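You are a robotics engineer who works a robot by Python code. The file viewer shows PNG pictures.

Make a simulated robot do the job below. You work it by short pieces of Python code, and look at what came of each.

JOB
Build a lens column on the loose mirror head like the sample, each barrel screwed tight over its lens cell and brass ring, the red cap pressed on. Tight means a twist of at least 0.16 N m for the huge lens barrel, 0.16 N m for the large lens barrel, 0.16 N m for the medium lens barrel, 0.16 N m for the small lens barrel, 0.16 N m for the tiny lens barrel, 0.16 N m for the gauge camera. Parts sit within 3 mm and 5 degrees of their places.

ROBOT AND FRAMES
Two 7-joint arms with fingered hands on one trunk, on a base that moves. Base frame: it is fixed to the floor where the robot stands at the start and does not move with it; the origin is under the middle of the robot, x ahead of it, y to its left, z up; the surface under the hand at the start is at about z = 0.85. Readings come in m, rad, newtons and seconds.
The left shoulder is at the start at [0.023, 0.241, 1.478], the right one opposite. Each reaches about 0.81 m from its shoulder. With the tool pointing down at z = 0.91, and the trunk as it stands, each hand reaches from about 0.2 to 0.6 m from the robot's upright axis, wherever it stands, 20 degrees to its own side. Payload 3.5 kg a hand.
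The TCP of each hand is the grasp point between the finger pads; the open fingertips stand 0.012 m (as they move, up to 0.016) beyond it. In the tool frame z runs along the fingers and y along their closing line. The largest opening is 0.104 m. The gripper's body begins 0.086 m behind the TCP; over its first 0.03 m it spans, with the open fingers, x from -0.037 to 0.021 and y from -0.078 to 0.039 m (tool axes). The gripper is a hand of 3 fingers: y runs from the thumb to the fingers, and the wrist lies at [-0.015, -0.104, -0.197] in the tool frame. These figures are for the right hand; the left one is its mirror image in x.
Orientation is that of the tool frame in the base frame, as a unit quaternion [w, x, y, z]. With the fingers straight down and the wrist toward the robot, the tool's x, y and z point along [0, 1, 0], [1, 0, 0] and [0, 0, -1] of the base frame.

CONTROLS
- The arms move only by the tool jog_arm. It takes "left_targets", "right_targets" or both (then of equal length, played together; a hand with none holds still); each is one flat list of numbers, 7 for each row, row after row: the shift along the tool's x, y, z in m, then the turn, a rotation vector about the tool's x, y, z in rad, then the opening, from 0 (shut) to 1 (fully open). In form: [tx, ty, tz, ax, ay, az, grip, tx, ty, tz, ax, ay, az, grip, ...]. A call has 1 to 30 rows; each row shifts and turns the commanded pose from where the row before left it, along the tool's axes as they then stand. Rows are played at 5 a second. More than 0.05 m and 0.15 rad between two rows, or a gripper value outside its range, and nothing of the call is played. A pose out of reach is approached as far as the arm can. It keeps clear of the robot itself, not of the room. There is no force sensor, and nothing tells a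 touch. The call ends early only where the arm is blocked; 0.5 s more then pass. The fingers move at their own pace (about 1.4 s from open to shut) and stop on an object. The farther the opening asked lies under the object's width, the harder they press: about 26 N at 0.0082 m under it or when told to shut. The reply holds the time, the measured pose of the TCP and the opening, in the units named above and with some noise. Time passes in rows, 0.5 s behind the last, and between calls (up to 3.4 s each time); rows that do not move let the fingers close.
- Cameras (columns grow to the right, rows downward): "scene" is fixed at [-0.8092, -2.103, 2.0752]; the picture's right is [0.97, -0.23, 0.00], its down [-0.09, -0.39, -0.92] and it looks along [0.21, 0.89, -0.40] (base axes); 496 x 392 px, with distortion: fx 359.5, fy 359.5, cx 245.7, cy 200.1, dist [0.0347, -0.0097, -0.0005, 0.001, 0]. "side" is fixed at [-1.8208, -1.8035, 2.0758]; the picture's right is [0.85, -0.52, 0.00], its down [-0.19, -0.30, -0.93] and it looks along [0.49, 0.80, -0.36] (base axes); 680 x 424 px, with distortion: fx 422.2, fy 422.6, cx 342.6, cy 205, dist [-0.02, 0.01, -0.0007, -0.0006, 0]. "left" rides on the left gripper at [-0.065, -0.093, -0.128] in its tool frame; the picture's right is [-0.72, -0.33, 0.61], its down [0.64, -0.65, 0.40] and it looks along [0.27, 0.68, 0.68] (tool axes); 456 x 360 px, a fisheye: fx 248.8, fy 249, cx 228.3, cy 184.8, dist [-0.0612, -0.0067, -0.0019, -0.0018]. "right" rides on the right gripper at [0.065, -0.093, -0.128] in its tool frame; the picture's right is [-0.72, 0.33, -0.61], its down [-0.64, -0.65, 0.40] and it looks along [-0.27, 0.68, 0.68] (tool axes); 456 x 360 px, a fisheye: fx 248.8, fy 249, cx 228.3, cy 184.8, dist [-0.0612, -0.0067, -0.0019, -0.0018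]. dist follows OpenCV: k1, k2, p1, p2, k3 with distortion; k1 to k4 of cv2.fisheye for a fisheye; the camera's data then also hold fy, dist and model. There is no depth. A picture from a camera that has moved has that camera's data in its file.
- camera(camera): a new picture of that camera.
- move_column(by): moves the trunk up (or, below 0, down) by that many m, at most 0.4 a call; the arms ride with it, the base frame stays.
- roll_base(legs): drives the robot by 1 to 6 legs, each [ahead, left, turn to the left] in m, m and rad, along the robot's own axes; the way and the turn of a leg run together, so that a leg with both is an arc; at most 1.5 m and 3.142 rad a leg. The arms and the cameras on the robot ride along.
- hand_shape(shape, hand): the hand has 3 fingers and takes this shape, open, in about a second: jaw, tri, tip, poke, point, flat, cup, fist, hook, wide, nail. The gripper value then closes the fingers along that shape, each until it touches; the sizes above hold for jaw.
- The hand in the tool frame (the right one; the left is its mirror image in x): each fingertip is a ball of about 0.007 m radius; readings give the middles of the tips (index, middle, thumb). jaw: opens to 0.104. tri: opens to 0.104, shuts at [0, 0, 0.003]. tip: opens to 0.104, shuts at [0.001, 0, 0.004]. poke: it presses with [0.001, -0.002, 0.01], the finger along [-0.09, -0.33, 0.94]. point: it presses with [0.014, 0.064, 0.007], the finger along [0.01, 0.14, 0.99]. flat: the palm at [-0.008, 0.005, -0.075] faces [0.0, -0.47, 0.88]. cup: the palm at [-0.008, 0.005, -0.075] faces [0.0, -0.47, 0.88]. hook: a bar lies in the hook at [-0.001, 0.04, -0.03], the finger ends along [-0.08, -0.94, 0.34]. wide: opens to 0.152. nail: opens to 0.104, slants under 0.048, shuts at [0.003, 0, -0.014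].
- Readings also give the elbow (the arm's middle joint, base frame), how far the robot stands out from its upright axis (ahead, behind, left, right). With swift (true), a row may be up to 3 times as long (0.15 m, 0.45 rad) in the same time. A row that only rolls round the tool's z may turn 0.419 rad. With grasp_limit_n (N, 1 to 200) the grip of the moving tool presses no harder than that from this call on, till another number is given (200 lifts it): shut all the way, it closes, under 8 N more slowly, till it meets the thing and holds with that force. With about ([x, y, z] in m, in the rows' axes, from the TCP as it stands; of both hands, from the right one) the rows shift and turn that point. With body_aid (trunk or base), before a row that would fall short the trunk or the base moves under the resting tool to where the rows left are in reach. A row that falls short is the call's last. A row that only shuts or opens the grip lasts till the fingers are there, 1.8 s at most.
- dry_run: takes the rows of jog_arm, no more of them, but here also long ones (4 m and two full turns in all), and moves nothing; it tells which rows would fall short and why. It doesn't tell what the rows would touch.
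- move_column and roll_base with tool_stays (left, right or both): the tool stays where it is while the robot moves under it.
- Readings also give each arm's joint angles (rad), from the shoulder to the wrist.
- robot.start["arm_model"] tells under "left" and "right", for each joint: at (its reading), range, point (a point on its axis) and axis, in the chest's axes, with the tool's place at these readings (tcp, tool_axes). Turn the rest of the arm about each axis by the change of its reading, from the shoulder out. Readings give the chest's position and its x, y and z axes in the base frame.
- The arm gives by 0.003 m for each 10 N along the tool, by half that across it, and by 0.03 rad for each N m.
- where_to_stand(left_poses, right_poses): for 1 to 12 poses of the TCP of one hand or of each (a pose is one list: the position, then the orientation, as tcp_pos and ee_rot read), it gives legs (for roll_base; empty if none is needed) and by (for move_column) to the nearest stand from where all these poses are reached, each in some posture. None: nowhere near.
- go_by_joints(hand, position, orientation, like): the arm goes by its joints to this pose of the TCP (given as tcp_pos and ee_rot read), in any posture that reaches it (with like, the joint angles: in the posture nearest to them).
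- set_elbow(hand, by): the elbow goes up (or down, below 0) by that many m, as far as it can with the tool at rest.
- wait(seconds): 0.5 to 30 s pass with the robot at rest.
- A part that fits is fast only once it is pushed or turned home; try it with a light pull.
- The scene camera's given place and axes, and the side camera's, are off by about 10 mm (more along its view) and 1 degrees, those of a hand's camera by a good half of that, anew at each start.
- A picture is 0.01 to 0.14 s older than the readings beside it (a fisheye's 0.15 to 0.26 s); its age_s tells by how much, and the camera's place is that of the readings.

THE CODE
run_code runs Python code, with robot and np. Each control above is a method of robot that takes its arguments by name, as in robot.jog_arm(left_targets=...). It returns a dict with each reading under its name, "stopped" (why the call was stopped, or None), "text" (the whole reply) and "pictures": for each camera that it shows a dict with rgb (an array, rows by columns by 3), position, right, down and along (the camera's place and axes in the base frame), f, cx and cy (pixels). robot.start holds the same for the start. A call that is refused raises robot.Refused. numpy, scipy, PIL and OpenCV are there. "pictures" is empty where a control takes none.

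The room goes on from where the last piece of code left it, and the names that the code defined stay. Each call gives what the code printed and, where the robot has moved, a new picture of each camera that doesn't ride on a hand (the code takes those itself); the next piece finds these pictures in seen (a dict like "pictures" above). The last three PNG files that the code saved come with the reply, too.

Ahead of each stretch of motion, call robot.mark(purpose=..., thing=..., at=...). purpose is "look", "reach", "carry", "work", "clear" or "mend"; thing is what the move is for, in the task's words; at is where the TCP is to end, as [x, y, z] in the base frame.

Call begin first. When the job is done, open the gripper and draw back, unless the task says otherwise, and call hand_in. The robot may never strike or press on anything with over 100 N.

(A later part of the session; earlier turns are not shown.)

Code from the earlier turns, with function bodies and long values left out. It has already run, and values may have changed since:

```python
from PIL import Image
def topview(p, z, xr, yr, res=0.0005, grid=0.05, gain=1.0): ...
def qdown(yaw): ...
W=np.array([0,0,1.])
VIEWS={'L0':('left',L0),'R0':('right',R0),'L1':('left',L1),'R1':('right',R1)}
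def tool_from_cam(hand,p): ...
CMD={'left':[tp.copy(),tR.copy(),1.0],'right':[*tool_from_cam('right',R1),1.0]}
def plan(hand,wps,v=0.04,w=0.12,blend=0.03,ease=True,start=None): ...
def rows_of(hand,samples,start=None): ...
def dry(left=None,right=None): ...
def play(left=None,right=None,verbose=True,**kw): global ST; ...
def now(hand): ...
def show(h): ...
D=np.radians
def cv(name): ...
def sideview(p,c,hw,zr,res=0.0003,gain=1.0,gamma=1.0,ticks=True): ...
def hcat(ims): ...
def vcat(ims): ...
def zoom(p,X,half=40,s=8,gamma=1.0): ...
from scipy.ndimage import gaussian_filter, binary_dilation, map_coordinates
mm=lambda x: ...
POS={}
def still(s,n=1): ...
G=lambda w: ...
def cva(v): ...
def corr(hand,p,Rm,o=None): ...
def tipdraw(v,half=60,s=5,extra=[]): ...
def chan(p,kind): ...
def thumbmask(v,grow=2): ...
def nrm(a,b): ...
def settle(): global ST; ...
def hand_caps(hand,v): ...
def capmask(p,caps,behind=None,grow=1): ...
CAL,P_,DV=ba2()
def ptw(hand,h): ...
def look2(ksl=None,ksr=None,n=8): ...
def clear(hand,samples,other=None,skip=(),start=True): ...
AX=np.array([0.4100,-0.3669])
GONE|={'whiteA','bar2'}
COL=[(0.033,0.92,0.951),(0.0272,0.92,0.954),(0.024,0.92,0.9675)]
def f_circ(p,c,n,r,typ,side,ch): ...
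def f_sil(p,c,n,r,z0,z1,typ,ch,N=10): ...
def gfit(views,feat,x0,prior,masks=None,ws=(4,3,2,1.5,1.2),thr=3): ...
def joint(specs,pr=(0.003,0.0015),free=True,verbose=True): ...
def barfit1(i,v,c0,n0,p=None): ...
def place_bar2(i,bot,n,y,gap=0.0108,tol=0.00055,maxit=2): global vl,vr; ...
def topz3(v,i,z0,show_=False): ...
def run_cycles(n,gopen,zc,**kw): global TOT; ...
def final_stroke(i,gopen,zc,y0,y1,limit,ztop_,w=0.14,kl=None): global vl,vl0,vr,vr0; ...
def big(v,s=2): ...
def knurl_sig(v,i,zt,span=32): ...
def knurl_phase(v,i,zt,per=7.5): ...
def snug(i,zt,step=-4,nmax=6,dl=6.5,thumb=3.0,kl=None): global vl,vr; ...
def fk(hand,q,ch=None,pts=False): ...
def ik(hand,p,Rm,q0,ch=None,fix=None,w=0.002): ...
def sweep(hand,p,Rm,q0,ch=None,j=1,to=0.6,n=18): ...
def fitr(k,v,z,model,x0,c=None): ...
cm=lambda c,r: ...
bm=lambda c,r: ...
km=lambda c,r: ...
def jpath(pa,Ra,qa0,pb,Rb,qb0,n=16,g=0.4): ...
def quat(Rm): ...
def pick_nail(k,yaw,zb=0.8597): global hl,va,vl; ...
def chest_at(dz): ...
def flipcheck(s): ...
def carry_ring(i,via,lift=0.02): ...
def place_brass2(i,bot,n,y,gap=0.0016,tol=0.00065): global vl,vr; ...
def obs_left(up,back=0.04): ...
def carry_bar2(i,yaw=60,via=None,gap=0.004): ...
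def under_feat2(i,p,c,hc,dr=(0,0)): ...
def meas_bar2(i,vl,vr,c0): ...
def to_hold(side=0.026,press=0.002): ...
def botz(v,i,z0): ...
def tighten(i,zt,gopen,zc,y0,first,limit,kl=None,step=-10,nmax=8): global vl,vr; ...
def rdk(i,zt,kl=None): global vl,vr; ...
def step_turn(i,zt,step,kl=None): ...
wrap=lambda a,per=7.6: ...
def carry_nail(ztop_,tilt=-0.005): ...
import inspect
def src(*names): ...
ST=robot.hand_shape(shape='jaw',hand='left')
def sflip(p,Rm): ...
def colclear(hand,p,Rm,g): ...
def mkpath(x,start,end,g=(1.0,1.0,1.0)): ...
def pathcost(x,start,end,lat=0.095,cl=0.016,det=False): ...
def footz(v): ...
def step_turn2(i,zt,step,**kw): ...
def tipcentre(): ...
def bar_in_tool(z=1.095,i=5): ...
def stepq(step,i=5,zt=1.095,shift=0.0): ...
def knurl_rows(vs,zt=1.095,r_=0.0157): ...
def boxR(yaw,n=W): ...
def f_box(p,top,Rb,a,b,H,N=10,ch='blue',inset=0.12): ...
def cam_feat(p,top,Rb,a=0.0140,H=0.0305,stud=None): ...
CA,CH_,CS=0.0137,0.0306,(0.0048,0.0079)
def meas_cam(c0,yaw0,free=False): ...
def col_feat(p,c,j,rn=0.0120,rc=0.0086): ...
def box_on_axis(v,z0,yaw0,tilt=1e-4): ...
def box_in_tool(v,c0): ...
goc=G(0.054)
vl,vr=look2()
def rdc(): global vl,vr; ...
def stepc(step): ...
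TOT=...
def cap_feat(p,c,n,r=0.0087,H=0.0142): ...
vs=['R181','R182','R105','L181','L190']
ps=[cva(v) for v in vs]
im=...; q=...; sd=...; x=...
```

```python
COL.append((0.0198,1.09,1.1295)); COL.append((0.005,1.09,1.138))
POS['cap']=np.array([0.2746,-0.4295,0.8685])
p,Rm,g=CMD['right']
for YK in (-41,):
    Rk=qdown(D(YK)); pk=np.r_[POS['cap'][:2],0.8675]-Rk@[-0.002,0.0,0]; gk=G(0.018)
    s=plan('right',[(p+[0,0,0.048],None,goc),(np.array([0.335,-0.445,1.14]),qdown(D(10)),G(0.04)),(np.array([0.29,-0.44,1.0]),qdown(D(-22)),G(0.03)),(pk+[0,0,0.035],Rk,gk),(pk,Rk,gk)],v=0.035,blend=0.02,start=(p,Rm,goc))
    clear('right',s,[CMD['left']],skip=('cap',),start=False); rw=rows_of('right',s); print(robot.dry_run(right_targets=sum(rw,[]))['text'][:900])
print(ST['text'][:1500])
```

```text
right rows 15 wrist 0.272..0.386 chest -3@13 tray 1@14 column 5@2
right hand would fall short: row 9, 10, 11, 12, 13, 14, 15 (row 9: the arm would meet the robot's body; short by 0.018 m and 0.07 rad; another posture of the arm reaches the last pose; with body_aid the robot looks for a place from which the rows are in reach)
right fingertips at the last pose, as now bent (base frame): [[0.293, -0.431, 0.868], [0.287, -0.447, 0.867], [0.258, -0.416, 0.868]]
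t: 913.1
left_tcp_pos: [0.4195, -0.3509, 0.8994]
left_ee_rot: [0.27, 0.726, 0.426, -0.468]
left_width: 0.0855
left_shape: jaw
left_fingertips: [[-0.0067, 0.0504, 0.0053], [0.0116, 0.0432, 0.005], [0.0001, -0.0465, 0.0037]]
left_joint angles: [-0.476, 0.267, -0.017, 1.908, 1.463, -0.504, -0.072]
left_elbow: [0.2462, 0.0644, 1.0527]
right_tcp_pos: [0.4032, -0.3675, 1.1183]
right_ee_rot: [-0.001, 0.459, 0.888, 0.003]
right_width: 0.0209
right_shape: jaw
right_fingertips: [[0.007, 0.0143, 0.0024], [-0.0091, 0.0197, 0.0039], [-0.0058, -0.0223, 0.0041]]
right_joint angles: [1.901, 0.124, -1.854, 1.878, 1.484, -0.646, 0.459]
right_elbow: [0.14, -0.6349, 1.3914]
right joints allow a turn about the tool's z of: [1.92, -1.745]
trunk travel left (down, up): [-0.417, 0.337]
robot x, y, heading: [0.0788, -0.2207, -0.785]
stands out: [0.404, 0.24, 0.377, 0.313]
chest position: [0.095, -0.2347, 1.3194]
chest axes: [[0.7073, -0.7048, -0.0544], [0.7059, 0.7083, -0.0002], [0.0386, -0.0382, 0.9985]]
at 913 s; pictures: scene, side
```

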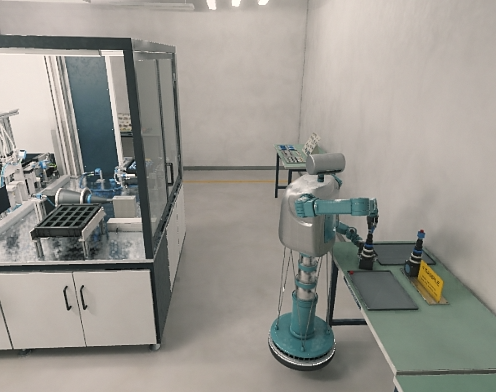

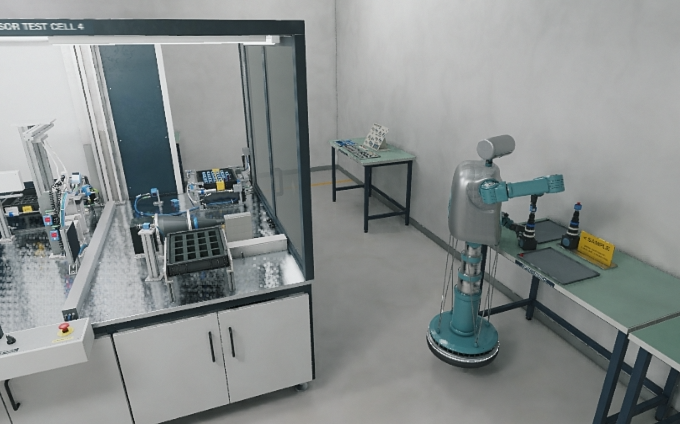

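```python
def trycap(YK,wps,hand='right'):
    Rk=qdown(D(YK)); pk=np.r_[POS['cap'][:2],0.8675]-Rk@[-0.002,0.0,0]; gk=G(0.018)
    s=plan('right',[(p+[0,0,0.052],None,goc)]+[(np.array(a),qdown(D(b)),G(0.03)) for a,b in wps]+[(pk+[0,0,0.02],Rk,gk),(pk,Rk,gk)],v=0.035,blend=0.02,start=(p,Rm,goc))
    t=robot.dry_run(right_targets=sum(rows_of('right',s),[]))['text'].split('\n')[0]; print(YK,len(s),t[:260]); return s
for YK in (-41,-34,-10,19):
    s=trycap(YK,[((0.345,-0.46,1.15),25),((0.31,-0.47,0.95),12)])
s=trycap(-41,[((0.36,-0.47,1.15),10),((0.34,-0.49,0.95),-41),((0.31,-0.46,0.90),-41)])
```

```text
-41 20 right hand would fall short: row 19 (row 19: the arm would meet the robot's body; short by 0.013 m and 0.087 rad; another posture of the arm reaches the last pose; with body_aid the robot looks for a place from which the rows are in reach)
-34 19 every row is in reach
-10 16 every row is in reach
19 15 every row is in reach
-41 18 right hand would fall short: row 17 (row 17: the arm would meet the robot's body; short by 0.007 m and 0.0 rad; another posture of the arm reaches the last pose; with body_aid the robot looks for a place from which the rows are in reach)
at 913 s; pictures: scene, side
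```

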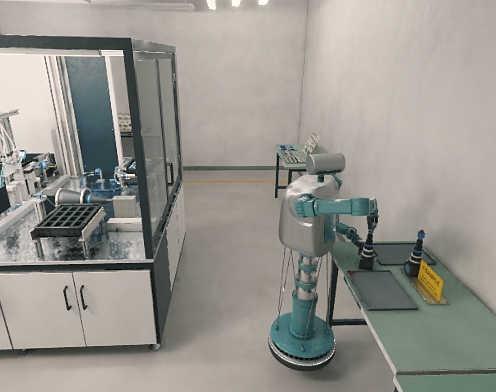

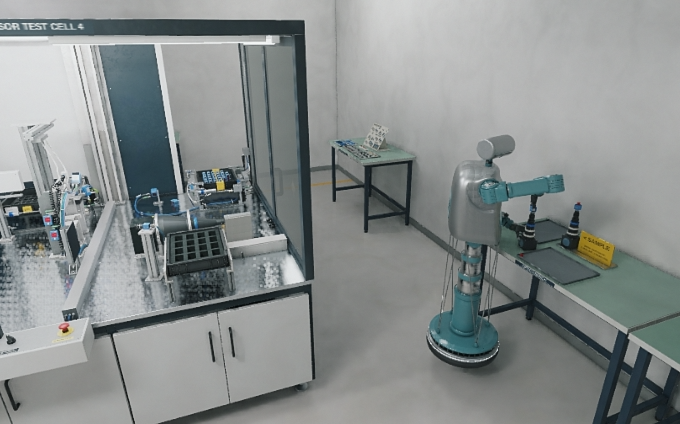

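```python
YK=-32; Rk=qdown(D(YK)); pk=np.r_[POS['cap'][:2],0.8670]-Rk@[-0.002,0.0,0]; gk=G(0.019)
p,Rm,g=CMD['right']; off_=np.array([0.0012,0.0008,0.004])
sr=[(p,Rm,goc)]*2+plan('right',[(p+[0,0,0.052],None,goc),(np.array([0.345,-0.46,1.15]),qdown(D(25)),G(0.04)),(np.array([0.305,-0.465,0.96]),qdown(D(0)),G(0.026)),(pk+[0.002,-0.003,0.034]-off_,qdown(D(-28)),gk),(pk+[0,0,0.016]-off_,Rk,gk)],v=0.035,blend=0.018,start=(p,Rm,goc))
pl,Rl,_=CMD['left']
for up in (0.11,0.125):
    po,Ro=obs_left(up)
    sl=[(pl,Rl,0.0),(pl,Rl,1.0)]+plan('left',[(pl-0.035*Rl[:,2]+[0,0,0.006],None,1.0),(po,Ro,1.0)],v=0.016,blend=0.015,start=(pl,Rl,1.0)); flipcheck(sl); print(po+Ro@[-0.065,-0.093,-0.128],sflip(po,Ro))
clear('right',sr[1:],sl,start=False); clear('left',sl[1:],sr,start=False); dry(sl,sr)
print([mm(a).round(0).tolist() for a,b,c in sr])
```

```text
flip dist [50, 50, 48, 43, 39, 35, 31, 28, 24, 20, 16, 15] q end [-0.61  0.39  0.19  2.3   1.27 -0.65  0.38]
[ 0.40214862 -0.19115792  1.12200514] (np.float64(0.09830853059831714), np.float64(0.2945583671877465))
flip dist [50, 50, 48, 43, 39, 35, 31, 28, 24, 20, 17, 13, 11] q end [-0.6   0.39  0.22  2.35  1.24 -0.68  0.45]
[ 0.40214862 -0.19115792  1.13700514] (np.float64(0.0983086769247718), np.float64(0.2822910871029574))
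right rows 17 wrist 0.304..0.386 chest 1@16 cap 2@16 column 6@0 tray 13@16 cube 57@15
left rows 12 wrist 0.278..0.382 cube 9@0 tray 24@0 column 28@1
dry every row is in reach
dry every row is in reach
[[402.0, -369.0, 1113.0], [402.0, -369.0, 1113.0], [402.0, -369.0, 1132.0], [399.0, -373.0, 1160.0], [383.0, -399.0, 1160.0], [365.0, -428.0, 1155.0], [348.0, -455.0, 1148.0], [338.0, -461.0, 1119.0], [331.0, -462.0, 1085.0], [324.0, -463.0, 1051.0], [317.0, -463.0, 1017.0], [310.0, -464.0, 984.0], [303.0, -462.0, 956.0], [296.0, -454.0, 940.0], [289.0, -446.0, 925.0], [282.0, -438.0, 909.0], [276.0, -431.0, 891.0], [274.0, -429.0, 879.0]]
at 913 s; pictures: scene, side
```

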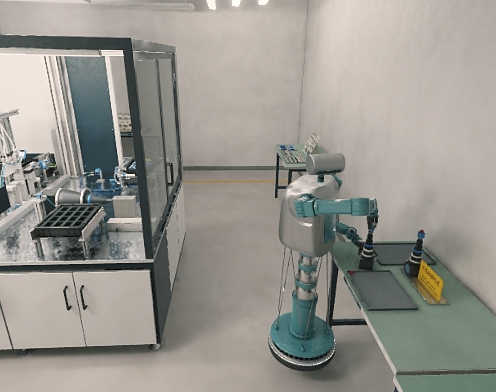

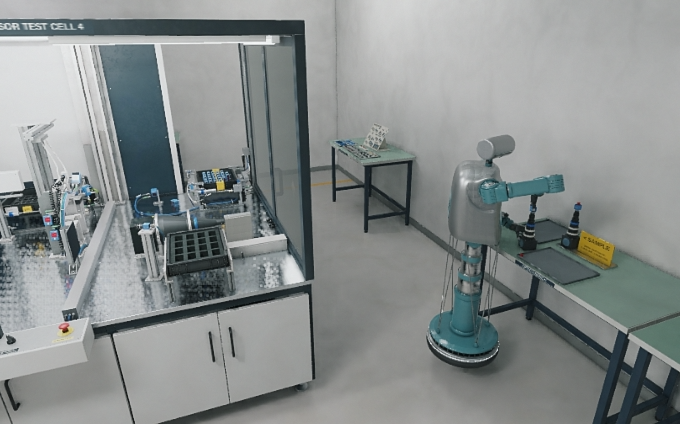

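```python
po,Ro=obs_left(0.118)
sl=[(pl,Rl,0.0),(pl,Rl,1.0)]+plan('left',[(pl-0.035*Rl[:,2]+[0,0,0.006],None,1.0),(po,Ro,1.0)],v=0.016,blend=0.015,start=(pl,Rl,1.0))
sr[-1]=(sr[-1][0]+[0,0,0.001],sr[-1][1],sr[-1][2])
robot.mark(purpose='reach',thing='red cap',at=[float(v) for v in pk])
play(sl,still(sr,1),verbose=False); settle(); show('left'); show('right'); print(ST['right_fingertips'])
vl,vr=look2(); VTOP=vl
x,sd,q,im=gfit([cv(vr)],lambda x,j,p:cap_feat(p,x[:3],W,x[3],x[4]),[0.2746,-0.4295,0.8683,0.0085,0.0137],[.005,.005,.0003,.001,.001],masks=[thumbmask(vr)],ws=(5,4,3,2,1.5,1.2),thr=1.5); print(mm(x),mm(sd),q)
vcat([hcat([im,tipdraw(vr,60,4),topview(cv(vr),0.8645,(0.235,0.315),(-0.47,-0.39),0.00018,0.02,1.6)]),hcat([sideview(cv(vl),AX,0.03,(1.06,1.15),0.00018,gamma=.6),big(vl,1)])]).save('a.png')
```

```text
left t 920.2 pos [ 0.4375 -0.3142  1.0172] meas-cmd mm [0.2 0.5 0.2] rot mrad [1.9 1.8 0.9] w 0.1019 q [-0.6   0.42  0.19  2.31  1.25 -0.65  0.43]
right t 920.2 pos [ 0.2747 -0.4273  0.8836] meas-cmd mm [0.2 1.3 3.6] rot mrad [ 3.4  2.4 -0.6] w 0.0195 q [ 1.06  0.28 -2.02  2.08  0.16 -1.55  1.85]
[[0.0067, 0.0158, 0.004], [-0.0115, 0.0171, 0.0041], [0.0003, -0.0174, 0.0038]]
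Traceback (most recent call last):
  File "code277", line 7, in <module>
    x,sd,q,im=gfit([cv(vr)],lambda x,j,p:cap_feat(p,x[:3],W,x[3],x[4]),[0.2746,-0.4295,0.8683,0.0085,0.0137],[.005,.005,.0003,.001,.001],masks=[thumbmask(vr)],ws=(5,4,3,2,1.5,1.2),thr=1.5); print(mm(x),mm(sd),q)
              ~~~~^^^^^^^^^^^^^^^^^^^^^^^^^^^^^^^^^^^^^^^^^^^^^^^^^^^^^^^^^^^^^^^^^^^^^^^^^^^^^^^^^^^^^^^^^^^^^^^^^^^^^^^^^^^^^^^^^^^^^^^^^^^^^^^^^^^^^^^^^^^^^^^^^^^^^^^^^^^^^^^^^^^^^^^^^^
  File "code94", line 39, in gfit
    sol=least_squares(f,x,loss='cauchy',f_scale=max(1.0,w/1.2),x_scale=1e-3); x=sol.x
  File "code94", line 38, in f
    return np.concatenate([((proj(views[j],F[j][i][0][ok])-q)*nn).sum(1)*wt/0.3 for j,i,ok,q,nn,wt in obs if ok.any()]+[(x-x0)/np.array(prior)])
                                           ~~~~^^^
IndexError: list index out of range
at 920 s; pictures: scene, side
```

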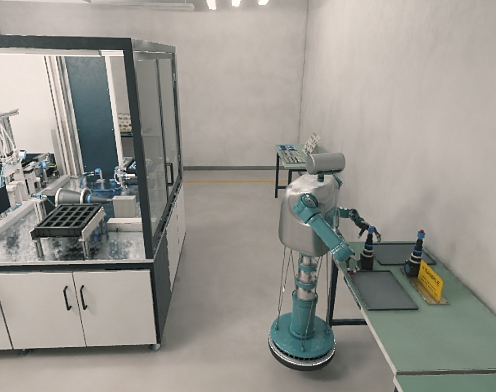

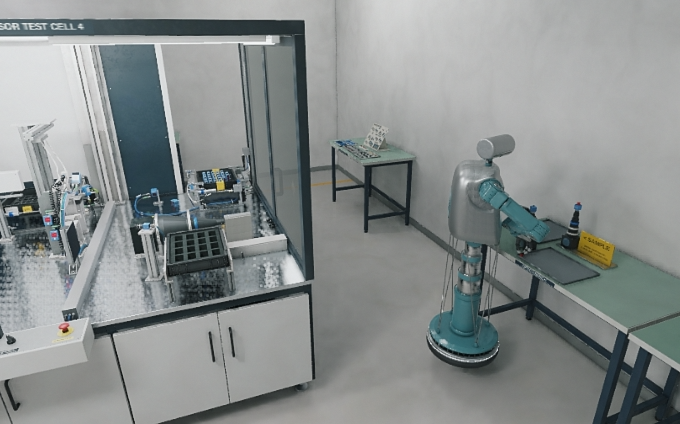

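```python
def cap_feat(p,c,n,r=0.0086,H=0.0137,mode=None):
    c=np.array(c); el=(np.array(p['position'])-c)@n/np.linalg.norm(np.array(p['position'])-c)
    mode=mode or ('far' if el>0.35 else 'far_up' if el>0.02 else 'near_up')
    return [f_circ(p,c-H*np.array(n),n,r,-1,'near_dn' if el<0.35 else 'near','cap'),f_circ(p,c,n,r,-1,mode,'cap'),f_sil(p,c,n,r,-H+0.002,-0.002,-1,'cap',6)]
x,sd,q,im=gfit([cv(vr)],lambda x,j,p:cap_feat(p,x[:3],W,x[3],x[4]),[0.2746,-0.4295,0.8683,0.0085,0.0137],[.005,.005,.0003,.001,.001],masks=[thumbmask(vr)],ws=(5,4,3,2,1.5,1.2),thr=1.5); print(mm(x),mm(sd),q)
vcat([hcat([im,tipdraw(vr,60,4),topview(cv(vr),0.8645,(0.235,0.315),(-0.47,-0.39),0.00018,0.02,1.6)]),hcat([sideview(cv(vl),AX,0.03,(1.06,1.15),0.00018,gamma=.6),big(vl,1),zoom(cv(vl),[0.2746,-0.4295,0.87],25,8,gamma=.7)])]).save('a.png')
```

```text
[ 273.09 -427.79  868.29    8.5    12.61] [0.4  0.33 0.3  0.37 1.12] (61, 0.05)
at 920 s; pictures: a.png
```

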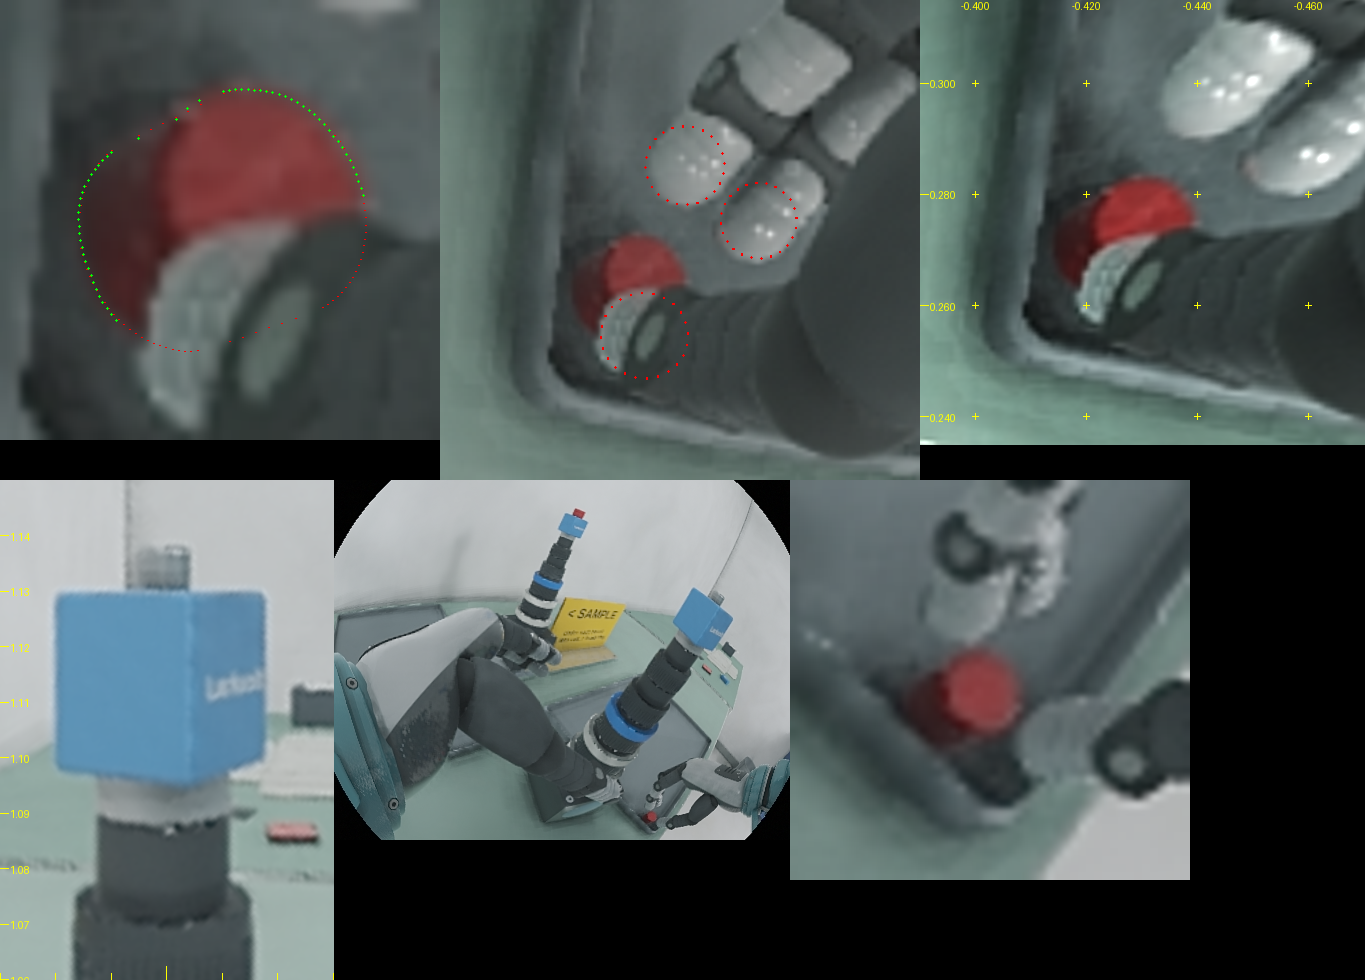

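```python
ims=[]
for v in (vr,'R181','R182','R105',vl):
    x,sd,q,im=gfit([cv(v)],lambda x,j,p:cap_feat(p,np.r_[x[:2],0.8546+x[2]],W,x[3],x[2],'far'),[0.274,-0.429,0.013,0.0085],[.005,.005,.003,.001],masks=[thumbmask(v)],ws=(4,3,2,1.5,1.2),thr=1.0); print(v,mm(x),mm(sd),q); ims.append(im.resize((300,300)))
hcat(ims).save('a.png')
```

```text
R224 [ 273.39 -428.77   12.16    8.78] [0.16 0.5  0.96 0.41] (59, 0.05)
R181 [ 276.44 -432.2     0.95    9.33] [0.13 0.18 1.03 0.15] (94, 0.05)
R182 [ 2.7627e+02 -4.3276e+02 -4.0000e-02  9.6100e+00] [0.11 0.15 0.72 0.12] (97, 0.09)
R105 [ 274.52 -430.12   12.88    8.66] [0.16 0.11 0.67 0.13] (90, 0.07)
L224 [ 275.01 -428.43   12.91    8.28] [0.34 0.52 0.82 0.26] (102, 0.04)
at 920 s; pictures: a.png
```

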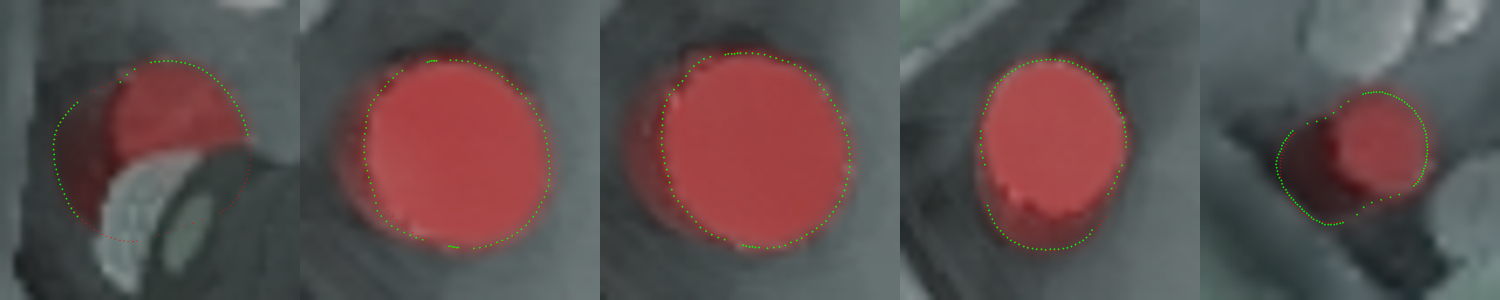

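```python
HK=0.0128; POS['cap']=np.array([0.2736,-0.4288,0.8546+HK])
pk=np.r_[POS['cap'][:2],0.8670]-Rk@[-0.0023,0.0002,0]; pc,Rc=corr('right',pk,Rk); g=CMD['right'][2]; p=CMD['right'][0]; print(mm(pc-p))
s=[(np.r_[pc[:2],p[2]-0.003],Rc,g)]; s+=plan('right',[(pc,Rc,g)],v=0.004,ease=False,start=s[0]); dry(right=s)
play(right=still(s,1)); p_,R_=now('right'); print('tips',mm(np.array(ST['right_fingertips'])@R_.T+p_).round(1).tolist(),'target',mm(pk))
vl,vr=look2(); hcat([tipdraw(vr,45,5),zoom(cv(vl),[0.2746,-0.4295,0.865],22,10,gamma=.7)]).save('a.png')
```

```text
[ -0.     0.56 -16.63]
dry every row is in reach
right t 921.9 pos [ 0.2772 -0.4277  0.8677] meas-cmd mm [2.7 0.3 4.3] rot mrad [ 5.2  3.7 -1.5] w 0.0177 q [ 1.03  0.27 -2.03  2.03  0.13 -1.51  1.85]
tips [[294.1, -430.4, 863.6], [285.6, -446.5, 863.5], [263.6, -419.4, 864.9]] target [ 274.65 -426.74  867.  ]
at 922 s; pictures: scene, side, a.png
```

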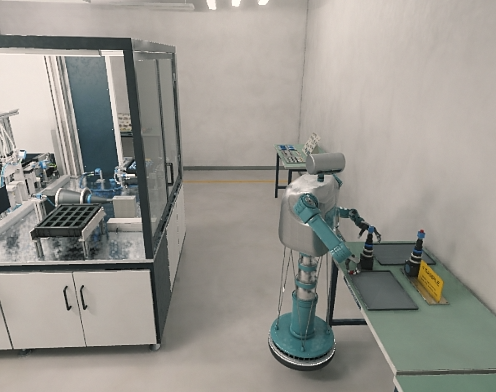

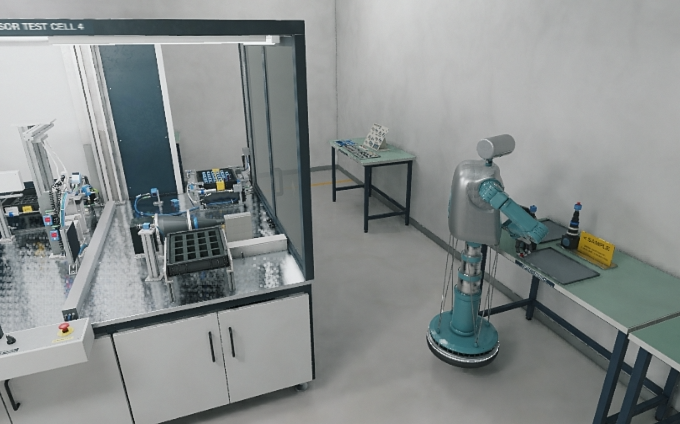

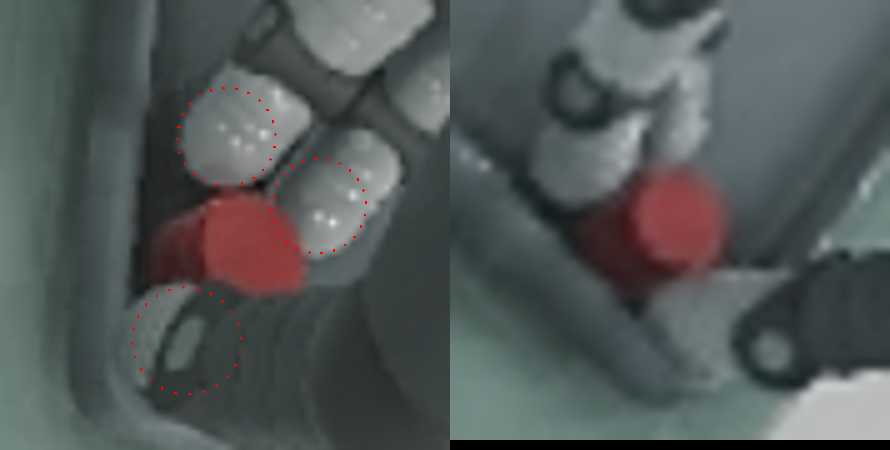

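```python
def meas_cap(c0,views,tilt=0.15,pri=(.004,.004,.002),mode=None):
    ps=[cva(v) for v in views]
    mk=[(thumbmask(v,1) if v[0]=='R' else capmask(p,hand_caps('right','R'+v[1:]),np.array(c0)-[0,0,0.004],grow=0)) for v,p in zip(views,ps)]
    def ft(x,j,p):
        n=nrm(x[3],x[4]); F=cap_feat(p,x[:3],n,0.0086,HK,mode[j] if mode else 'far')
        if views[j][0]=='R': F+=[f_circ(p,x[:3],n,0.0084,-1,'near','cap')]
        return F
    x,sd,q,im=gfit(ps,ft,[*c0,0,0],[*pri,tilt,tilt],masks=mk,ws=(4,3,2,1.5,1.2),thr=1.2); print('cap',mm(x),mm(sd),q); return x,im
x,im=meas_cap([0.275,-0.430,0.8674],[vr],pri=(.004,.004,.0005)); tp_,Rt=tool_from_cam('right',VIEWS[vr][1]); print('in tool',mm(Rt.T@(x[:3]-tp_)),ST['right_fingertips']); im.save('a.png')
```

```text
cap [ 276.07 -430.04  867.19   31.37   22.75] [ 0.27  0.47  0.58 27.17 12.59] (88, 0.12)
in tool [-2.54  0.3   0.47] [[0.0067, 0.0158, 0.004], [-0.0115, 0.0171, 0.0041], [-0.0001, -0.0159, 0.0028]]
at 922 s; pictures: a.png
```

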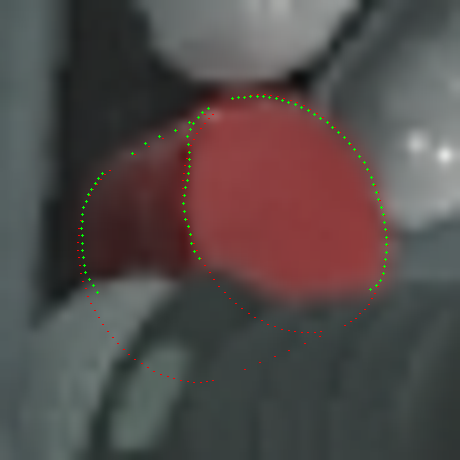

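```python
p,Rm,g=CMD['right']; b=p+0.0022*Rm[:,1]-[0,0,0.0009]
play(right=[(b,Rm,g),(b,Rm,g),(b,Rm,0.0)],grasp_limit_n=6); print(ST['right_fingertips'])
robot.mark(purpose='carry',thing='red cap',at=[float(AX[0]),float(AX[1]),1.142])
play(right=still(plan('right',[(b+[0,0,0.018],None,None)],v=0.006,ease=False),1)); print(ST['right_fingertips'])
GONE.add('cap'); vl,vr=look2(); tp_,Rt=tool_from_cam('right',VIEWS[vr][1])
x,im=meas_cap(tp_+Rt@[-0.0025,-0.001,-0.0005],[vr],pri=(.004,.004,.001)); hr=Rt.T@(x[:3]-tp_); print('in tool',mm(hr),mm(Rt.T@nrm(x[3],x[4])))
hcat([im,tipdraw(vr,45,5),zoom(cv(vl),x[:3],22,10,gamma=.7)]).save('a.png')
```

```text
right t 923.2 pos [ 0.2775 -0.4286  0.8675] meas-cmd mm [1.2 0.6 5. ] rot mrad [ 5.   3.3 -0.2] w 0.0095 q [ 1.03  0.28 -2.03  2.02  0.13 -1.51  1.85]
[[0.0056, 0.0098, 0.0037], [-0.0108, 0.0118, 0.0035], [0.0003, -0.0172, 0.0027]]
right t 924.6 pos [ 0.2789 -0.4291  0.8845] meas-cmd mm [2.6 0.1 4. ] rot mrad [ 2.8 -4.4 -2.5] w 0.009 q [ 1.06  0.28 -2.02  2.08  0.15 -1.54  1.85]
[[0.0067, 0.0112, 0.0039], [-0.0111, 0.0105, 0.0037], [0.0001, -0.0144, 0.0025]]
cap [ 275.91 -430.6   884.68 -103.67   91.94] [ 0.38  0.67  0.8  28.72 23.12] (69, 0.06)
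in tool [-2.89 -1.72 -0.23] [  25.65 -129.34 -991.27]
at 925 s; pictures: scene, side, a.png
```

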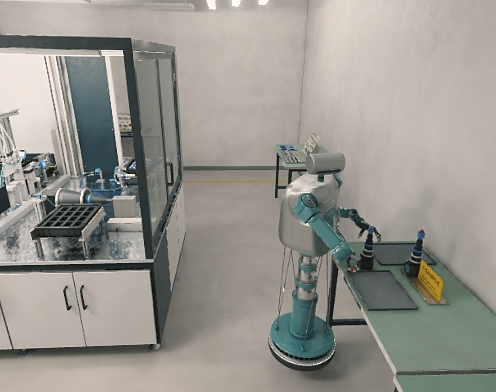

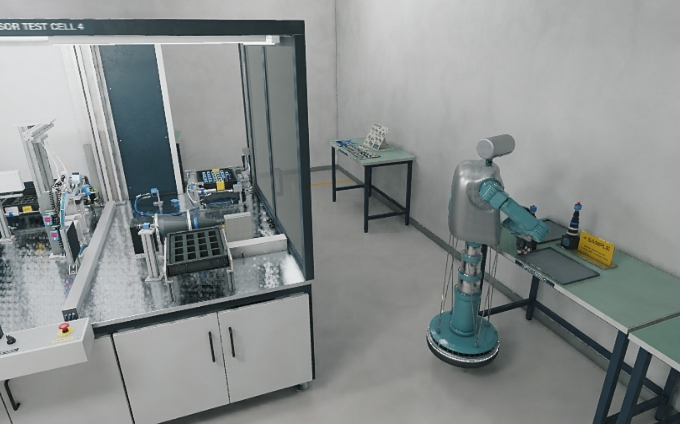

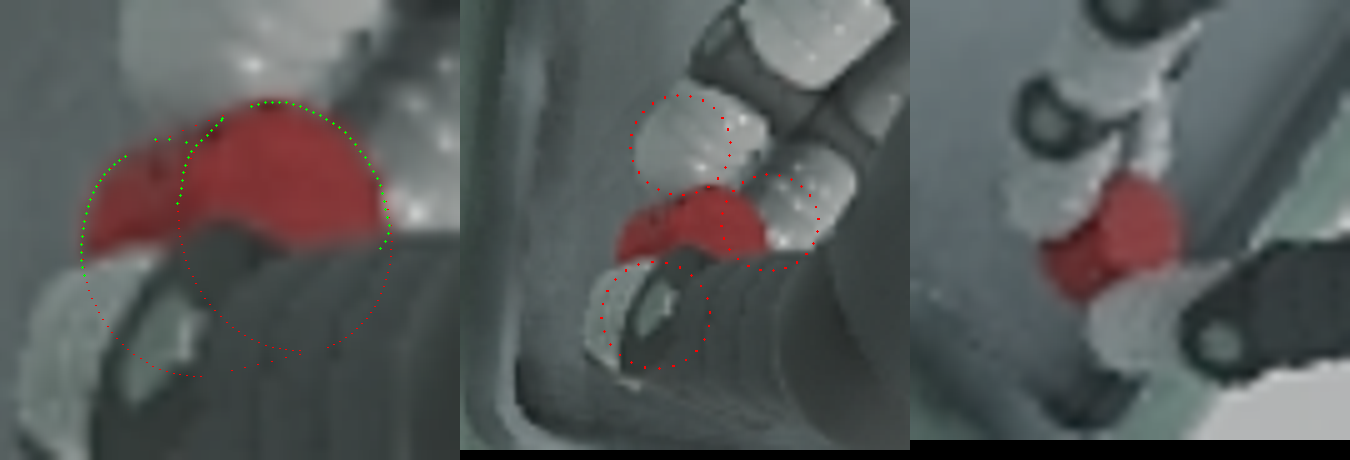

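```python
v0=vr; ST=robot.wait(seconds=1.5); vl,vr=look2(); print(ST['right_fingertips'],ST['right_width'])
tp_,Rt=tool_from_cam('right',VIEWS[vr][1])
x,im=meas_cap(tp_+Rt@hr,[vr,vl],pri=(.004,.004,.001)); print('in tool',mm(Rt.T@(x[:3]-tp_)),mm(Rt.T@nrm(x[3],x[4])))
x1,im1=meas_cap(tp_+Rt@hr,[vr],pri=(.004,.004,.001)); print('in tool',mm(Rt.T@(x1[:3]-tp_)),mm(Rt.T@nrm(x1[3],x1[4])))
hcat([im,tipdraw(v0,30,7),tipdraw(vr,30,7)]).save('a.png')
# stud position from the left picture taken after the camera was let go, and earlier right pictures
joint([(vl,['s1','s3'])],free=False,verbose=True); print(mm(AX))
```

```text
[[0.006, 0.0102, 0.0037], [-0.0111, 0.0105, 0.0037], [0.0008, -0.0146, 0.0027]] 0.0106
cap [ 276.77 -432.06  884.42  -35.2     1.94] [ 0.35  0.62  0.77 25.22 17.78] (77, 0.09)
in tool [-3.58 -0.38  0.1 ] [ -13.83  -24.98 -999.59]
cap [ 276.77 -432.06  884.42  -35.2     1.94] [ 0.35  0.62  0.77 25.22 17.78] (77, 0.09)
in tool [-3.58 -0.38  0.1 ] [ -13.83  -24.98 -999.59]
head [ 402.86 -370.95] -30.51 adj [[0.9, -2.1, -3.3, 0.2, 5.4, 7.8]] outliers []
[ 402.86 -370.95]
at 926 s; pictures: scene, side, a.png
```

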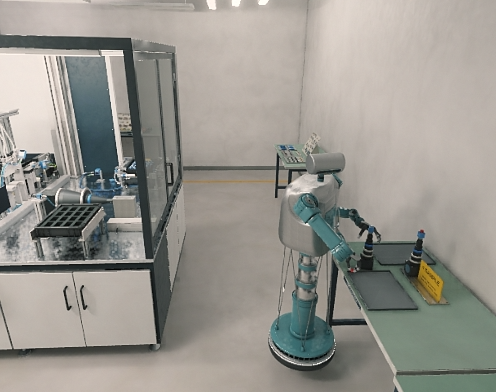

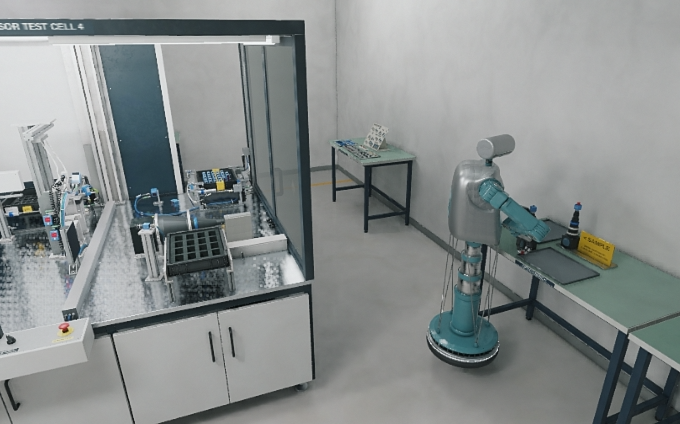

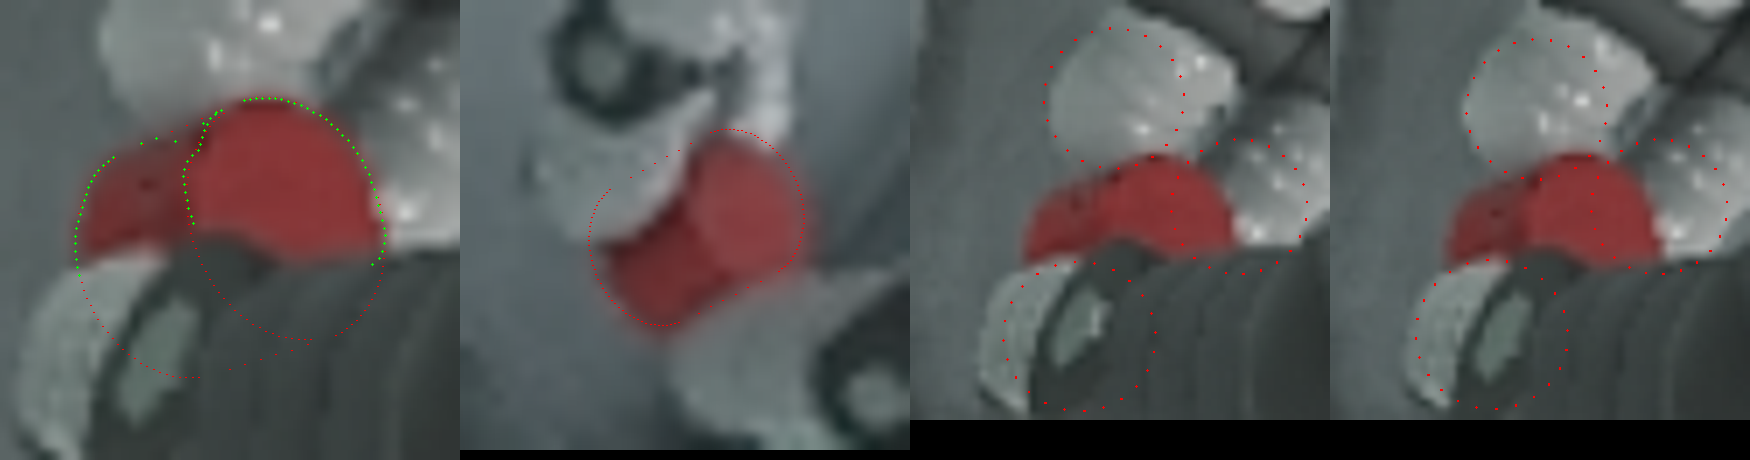

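```python
DV.pop(vl,None); hr=np.array([-0.0032,-0.001,0.0]); ZS=1.138
Rw=qdown(D(5)); tc=np.r_[AX,ZS+0.0045+HK]-Rw@hr-np.array([0.0015,0.0008,0.0042]); p=CMD['right'][0]; zs=tc[2]+0.014
s=plan('right',[(np.array([0.295,-0.455,0.935]),qdown(D(-8)),None),(np.array([0.335,-0.455,1.06]),qdown(D(3)),None),(np.r_[0.372,-0.415,zs],Rw,None),(np.r_[tc[:2],zs],Rw,None),(tc+[0,0,0.004],Rw,None)],v=0.028,blend=0.014); s=s+[(tc,Rw,0.0)]
clear('right',s,[CMD['left']]); dry(right=s); print([(round(np.hypot(*(q[0][:2]-AX))*1e3),round((q[0][2]-HK)*1e3)) for q in s])
```

```text
right rows 17 wrist 0.304..0.365 chest 3@0 column 5@17 tray 14@0 cube 57@2
dry every row is in reach
[(138, 876), (137, 892), (137, 907), (136, 924), (130, 949), (124, 975), (118, 1001), (112, 1028), (105, 1053), (92, 1078), (79, 1103), (67, 1127), (52, 1149), (27, 1152), (2, 1152), (3, 1142), (3, 1138)]
at 926 s; pictures: scene, side
```

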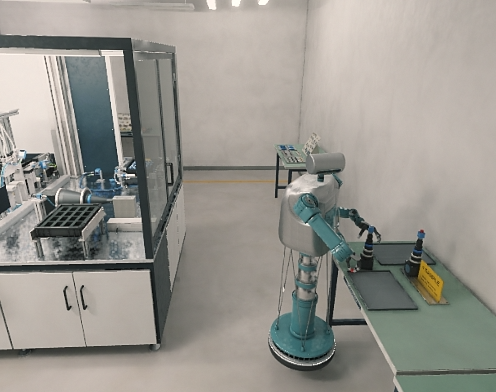

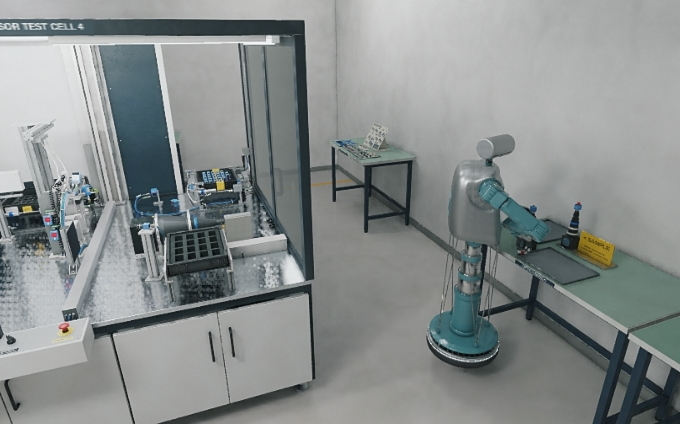

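```python
play(right=still(s,1)); settle(); show('right'); print(ST['right_fingertips'])
vl,vr=look2()
vcat([hcat([sideview(cv(vl),AX,0.028,(1.11,1.17),0.00011,gamma=.6),zoom(cv(vr),np.r_[AX,1.14],42,6,gamma=.7)]),hcat([big(vl,1),big(vr,1)])]).save('a.png')
```

```text
right t 929.9 pos [ 0.4037 -0.3683  1.157 ] meas-cmd mm [1.6 0.1 5.9] rot mrad [ 2.3  0.8 -3.9] w 0.0097 q [ 1.88  0.08 -1.69  1.98  1.16 -1.08  1.21]
right t 930.4 pos [ 0.4036 -0.3685  1.157 ] meas-cmd mm [ 1.5 -0.   5.9] rot mrad [ 2.7  0.9 -4. ] w 0.0097 q [ 1.88  0.08 -1.69  1.98  1.16 -1.08  1.21]
[[0.0063, 0.0106, 0.0042], [-0.0111, 0.0105, 0.0037], [0.0007, -0.014, 0.0028]]
at 930 s; pictures: scene, side, a.png
```

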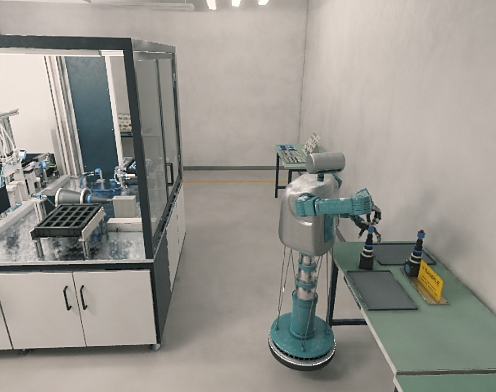

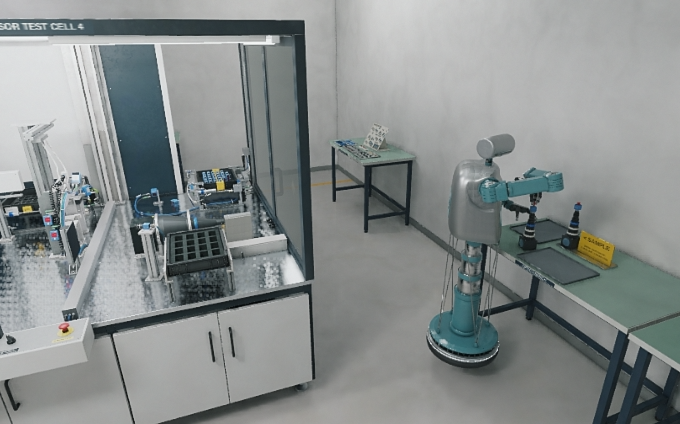

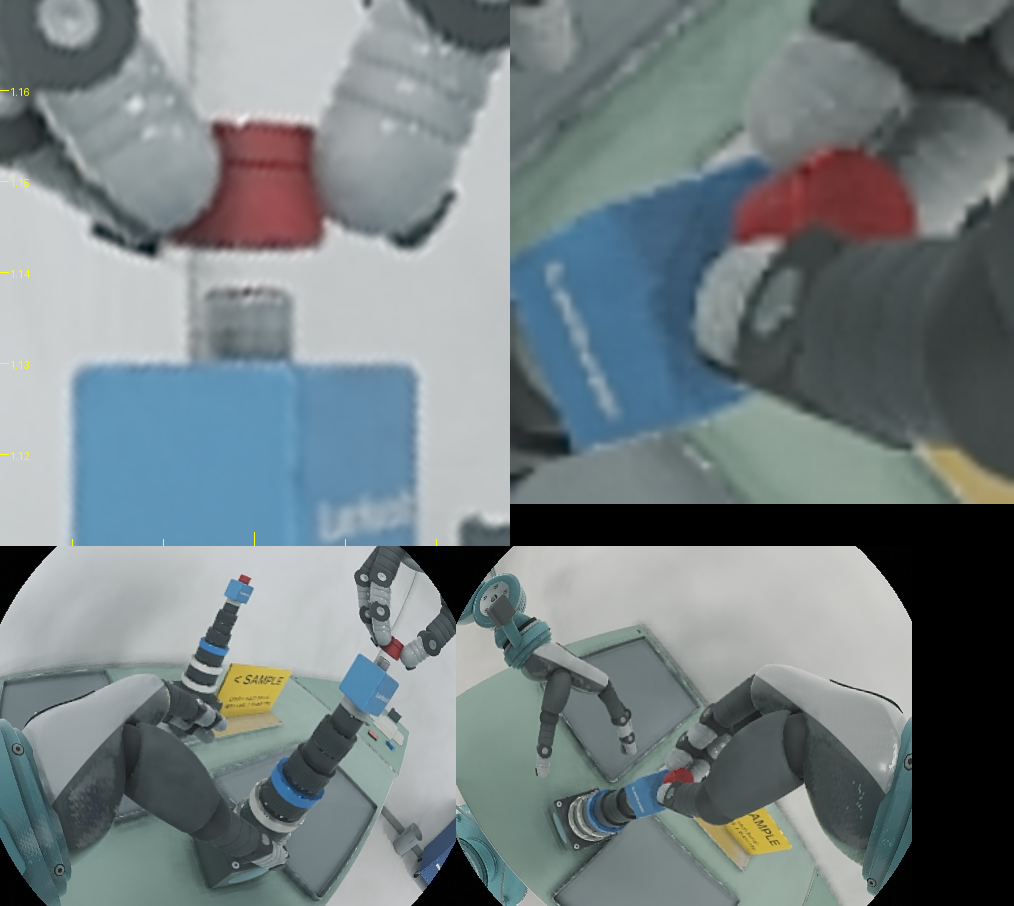

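```python
HK=0.0133
def meas_cap2(c0,b0,yb,tilt=0.04):
    ps=[cva(vl),cva(vr)]; tp_,Rt=tool_from_cam('right',VIEWS[vr][1]); T=np.array(VIEWS[vr][1]['st']['right_fingertips'])@Rt.T+tp_
    mkl=capmask(ps[0],[(t,0.0083,0) for t in T[[0,2]]]+[(T[0]+Rt@[0,0.006,-0.004],0.009,0),(T[2]+Rt@[0,-0.003,-0.006],0.009,0)],grow=0); mkr=thumbmask(vr,1)
    def ft(x,j,p):
        n=nrm(x[3],x[4])
        if j==0: return [f_circ(p,x[:3]-HK*n,n,0.0084,-1,'far_dn' if (p['position'][2]<x[2]-HK) else 'near_dn','cap'),f_circ(p,x[:3],n,0.0084,-1,'near_up','cap'),f_sil(p,x[:3],n,0.0087,-HK+0.0008,-HK+0.003,-1,'cap',3)]
        return cap_feat(p,x[:3],n,0.0087,HK,'far')
    x,sd,q,i1=gfit(ps,ft,[*c0,0,0],[.004,.004,.003,tilt,tilt],masks=[mkl,mkr],ws=(4,3,2,1.5,1.2),thr=1.5); n=nrm(x[3],x[4]); bot=x[:3]-HK*n
    mk2=[binary_dilation(chan(p,'cap')>15,iterations=2)|m for p,m in zip(ps,[mkl|capmask(ps[0],hand_caps('right',vr),grow=1),thumbmask(vr,2)|capmask(ps[1],[(t,0.009,0) for t in T],grow=1)])]
    y,sd2,q2,i2=gfit(ps,lambda x,j,p:[f_box(p,x[:3],boxR(x[3]),x[4],x[4],CH_)],[*b0,yb,CA],[.003,.003,.002,.1,.0004],masks=mk2,ws=(4,3,2,1.5,1.2))
    print('cap top',mm(x[:3]),'tilt',mm(x[3:]),mm(sd),q,'| box',mm(y[:3]),'yaw %.1f a %.2f'%(np.degrees(y[3]),y[4]*1e3),mm(sd2),q2,'| cap bottom - box top',mm(bot-y[:3])); vcat([i1,i2]).save('a.png'); return bot,n,y
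bot,n,yb=meas_cap2(ptw('right',hr),np.r_[AX,1.1297],D(56))
```

```text
cap top [ 406.81 -373.69 1153.31] tilt [-9.59 24.36] [ 1.09  0.63  1.24 38.32 34.88] (58, 0.13) | box [ 402.23 -372.12 1133.11] yaw 58.9 a 14.01 [2.39 1.38 4.43 8.99 0.36] (40, 0.1) | cap bottom - box top [ 4.71 -1.9   6.9 ]
at 930 s; pictures: a.png
```

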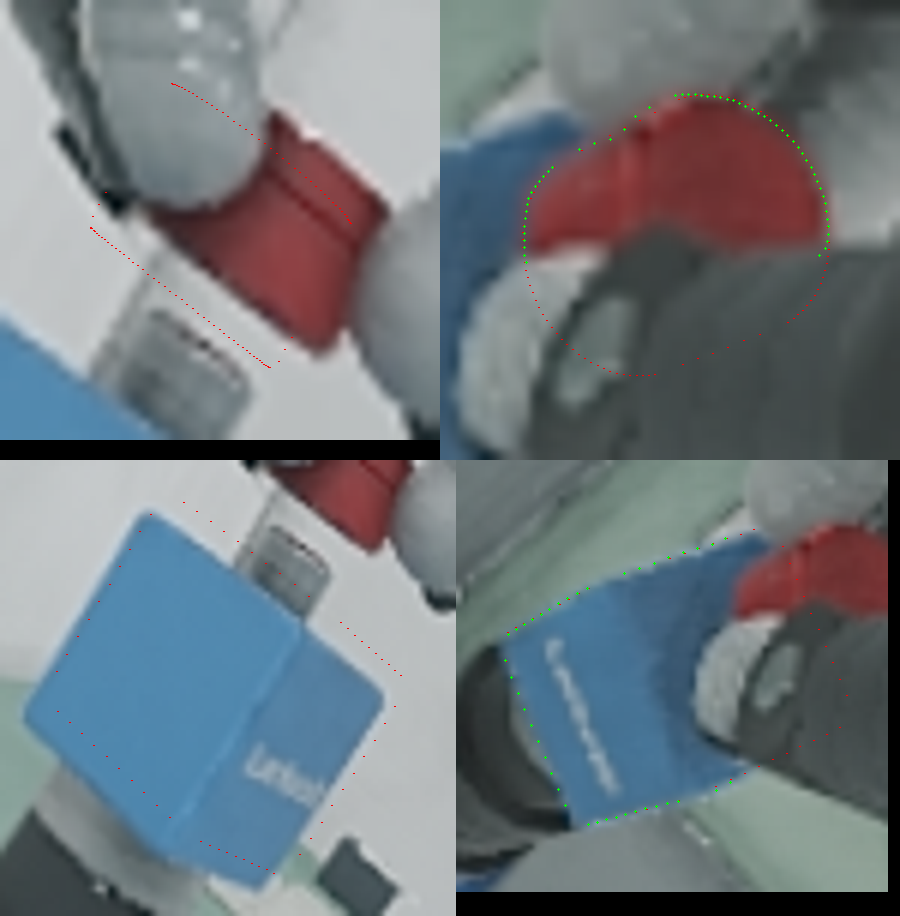

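```python
_s=inspect.getsource(meas_cap2).replace("0.009,0)],grow=0)","0.009,0)],grow=1)").replace("(t,0.0083,0)","(t,0.0075,0)")
exec(_s)
bot,n,yb=meas_cap2(np.r_[0.4038,-0.371,1.1565],np.r_[0.4038,-0.371,1.1297],D(57))
```

```text
cap top [ 404.29 -372.03 1156.35] tilt [15.56 88.65] [ 0.17  0.12  0.07 16.09  9.33] (124, 0.09) | box [ 403.44 -372.53 1129.87] yaw 60.4 a 14.07 [0.06 0.14 0.07 9.24 0.04] (100, 0.24) | cap bottom - box top [ 0.64 -0.67 13.23]
at 930 s; pictures: a.png
```

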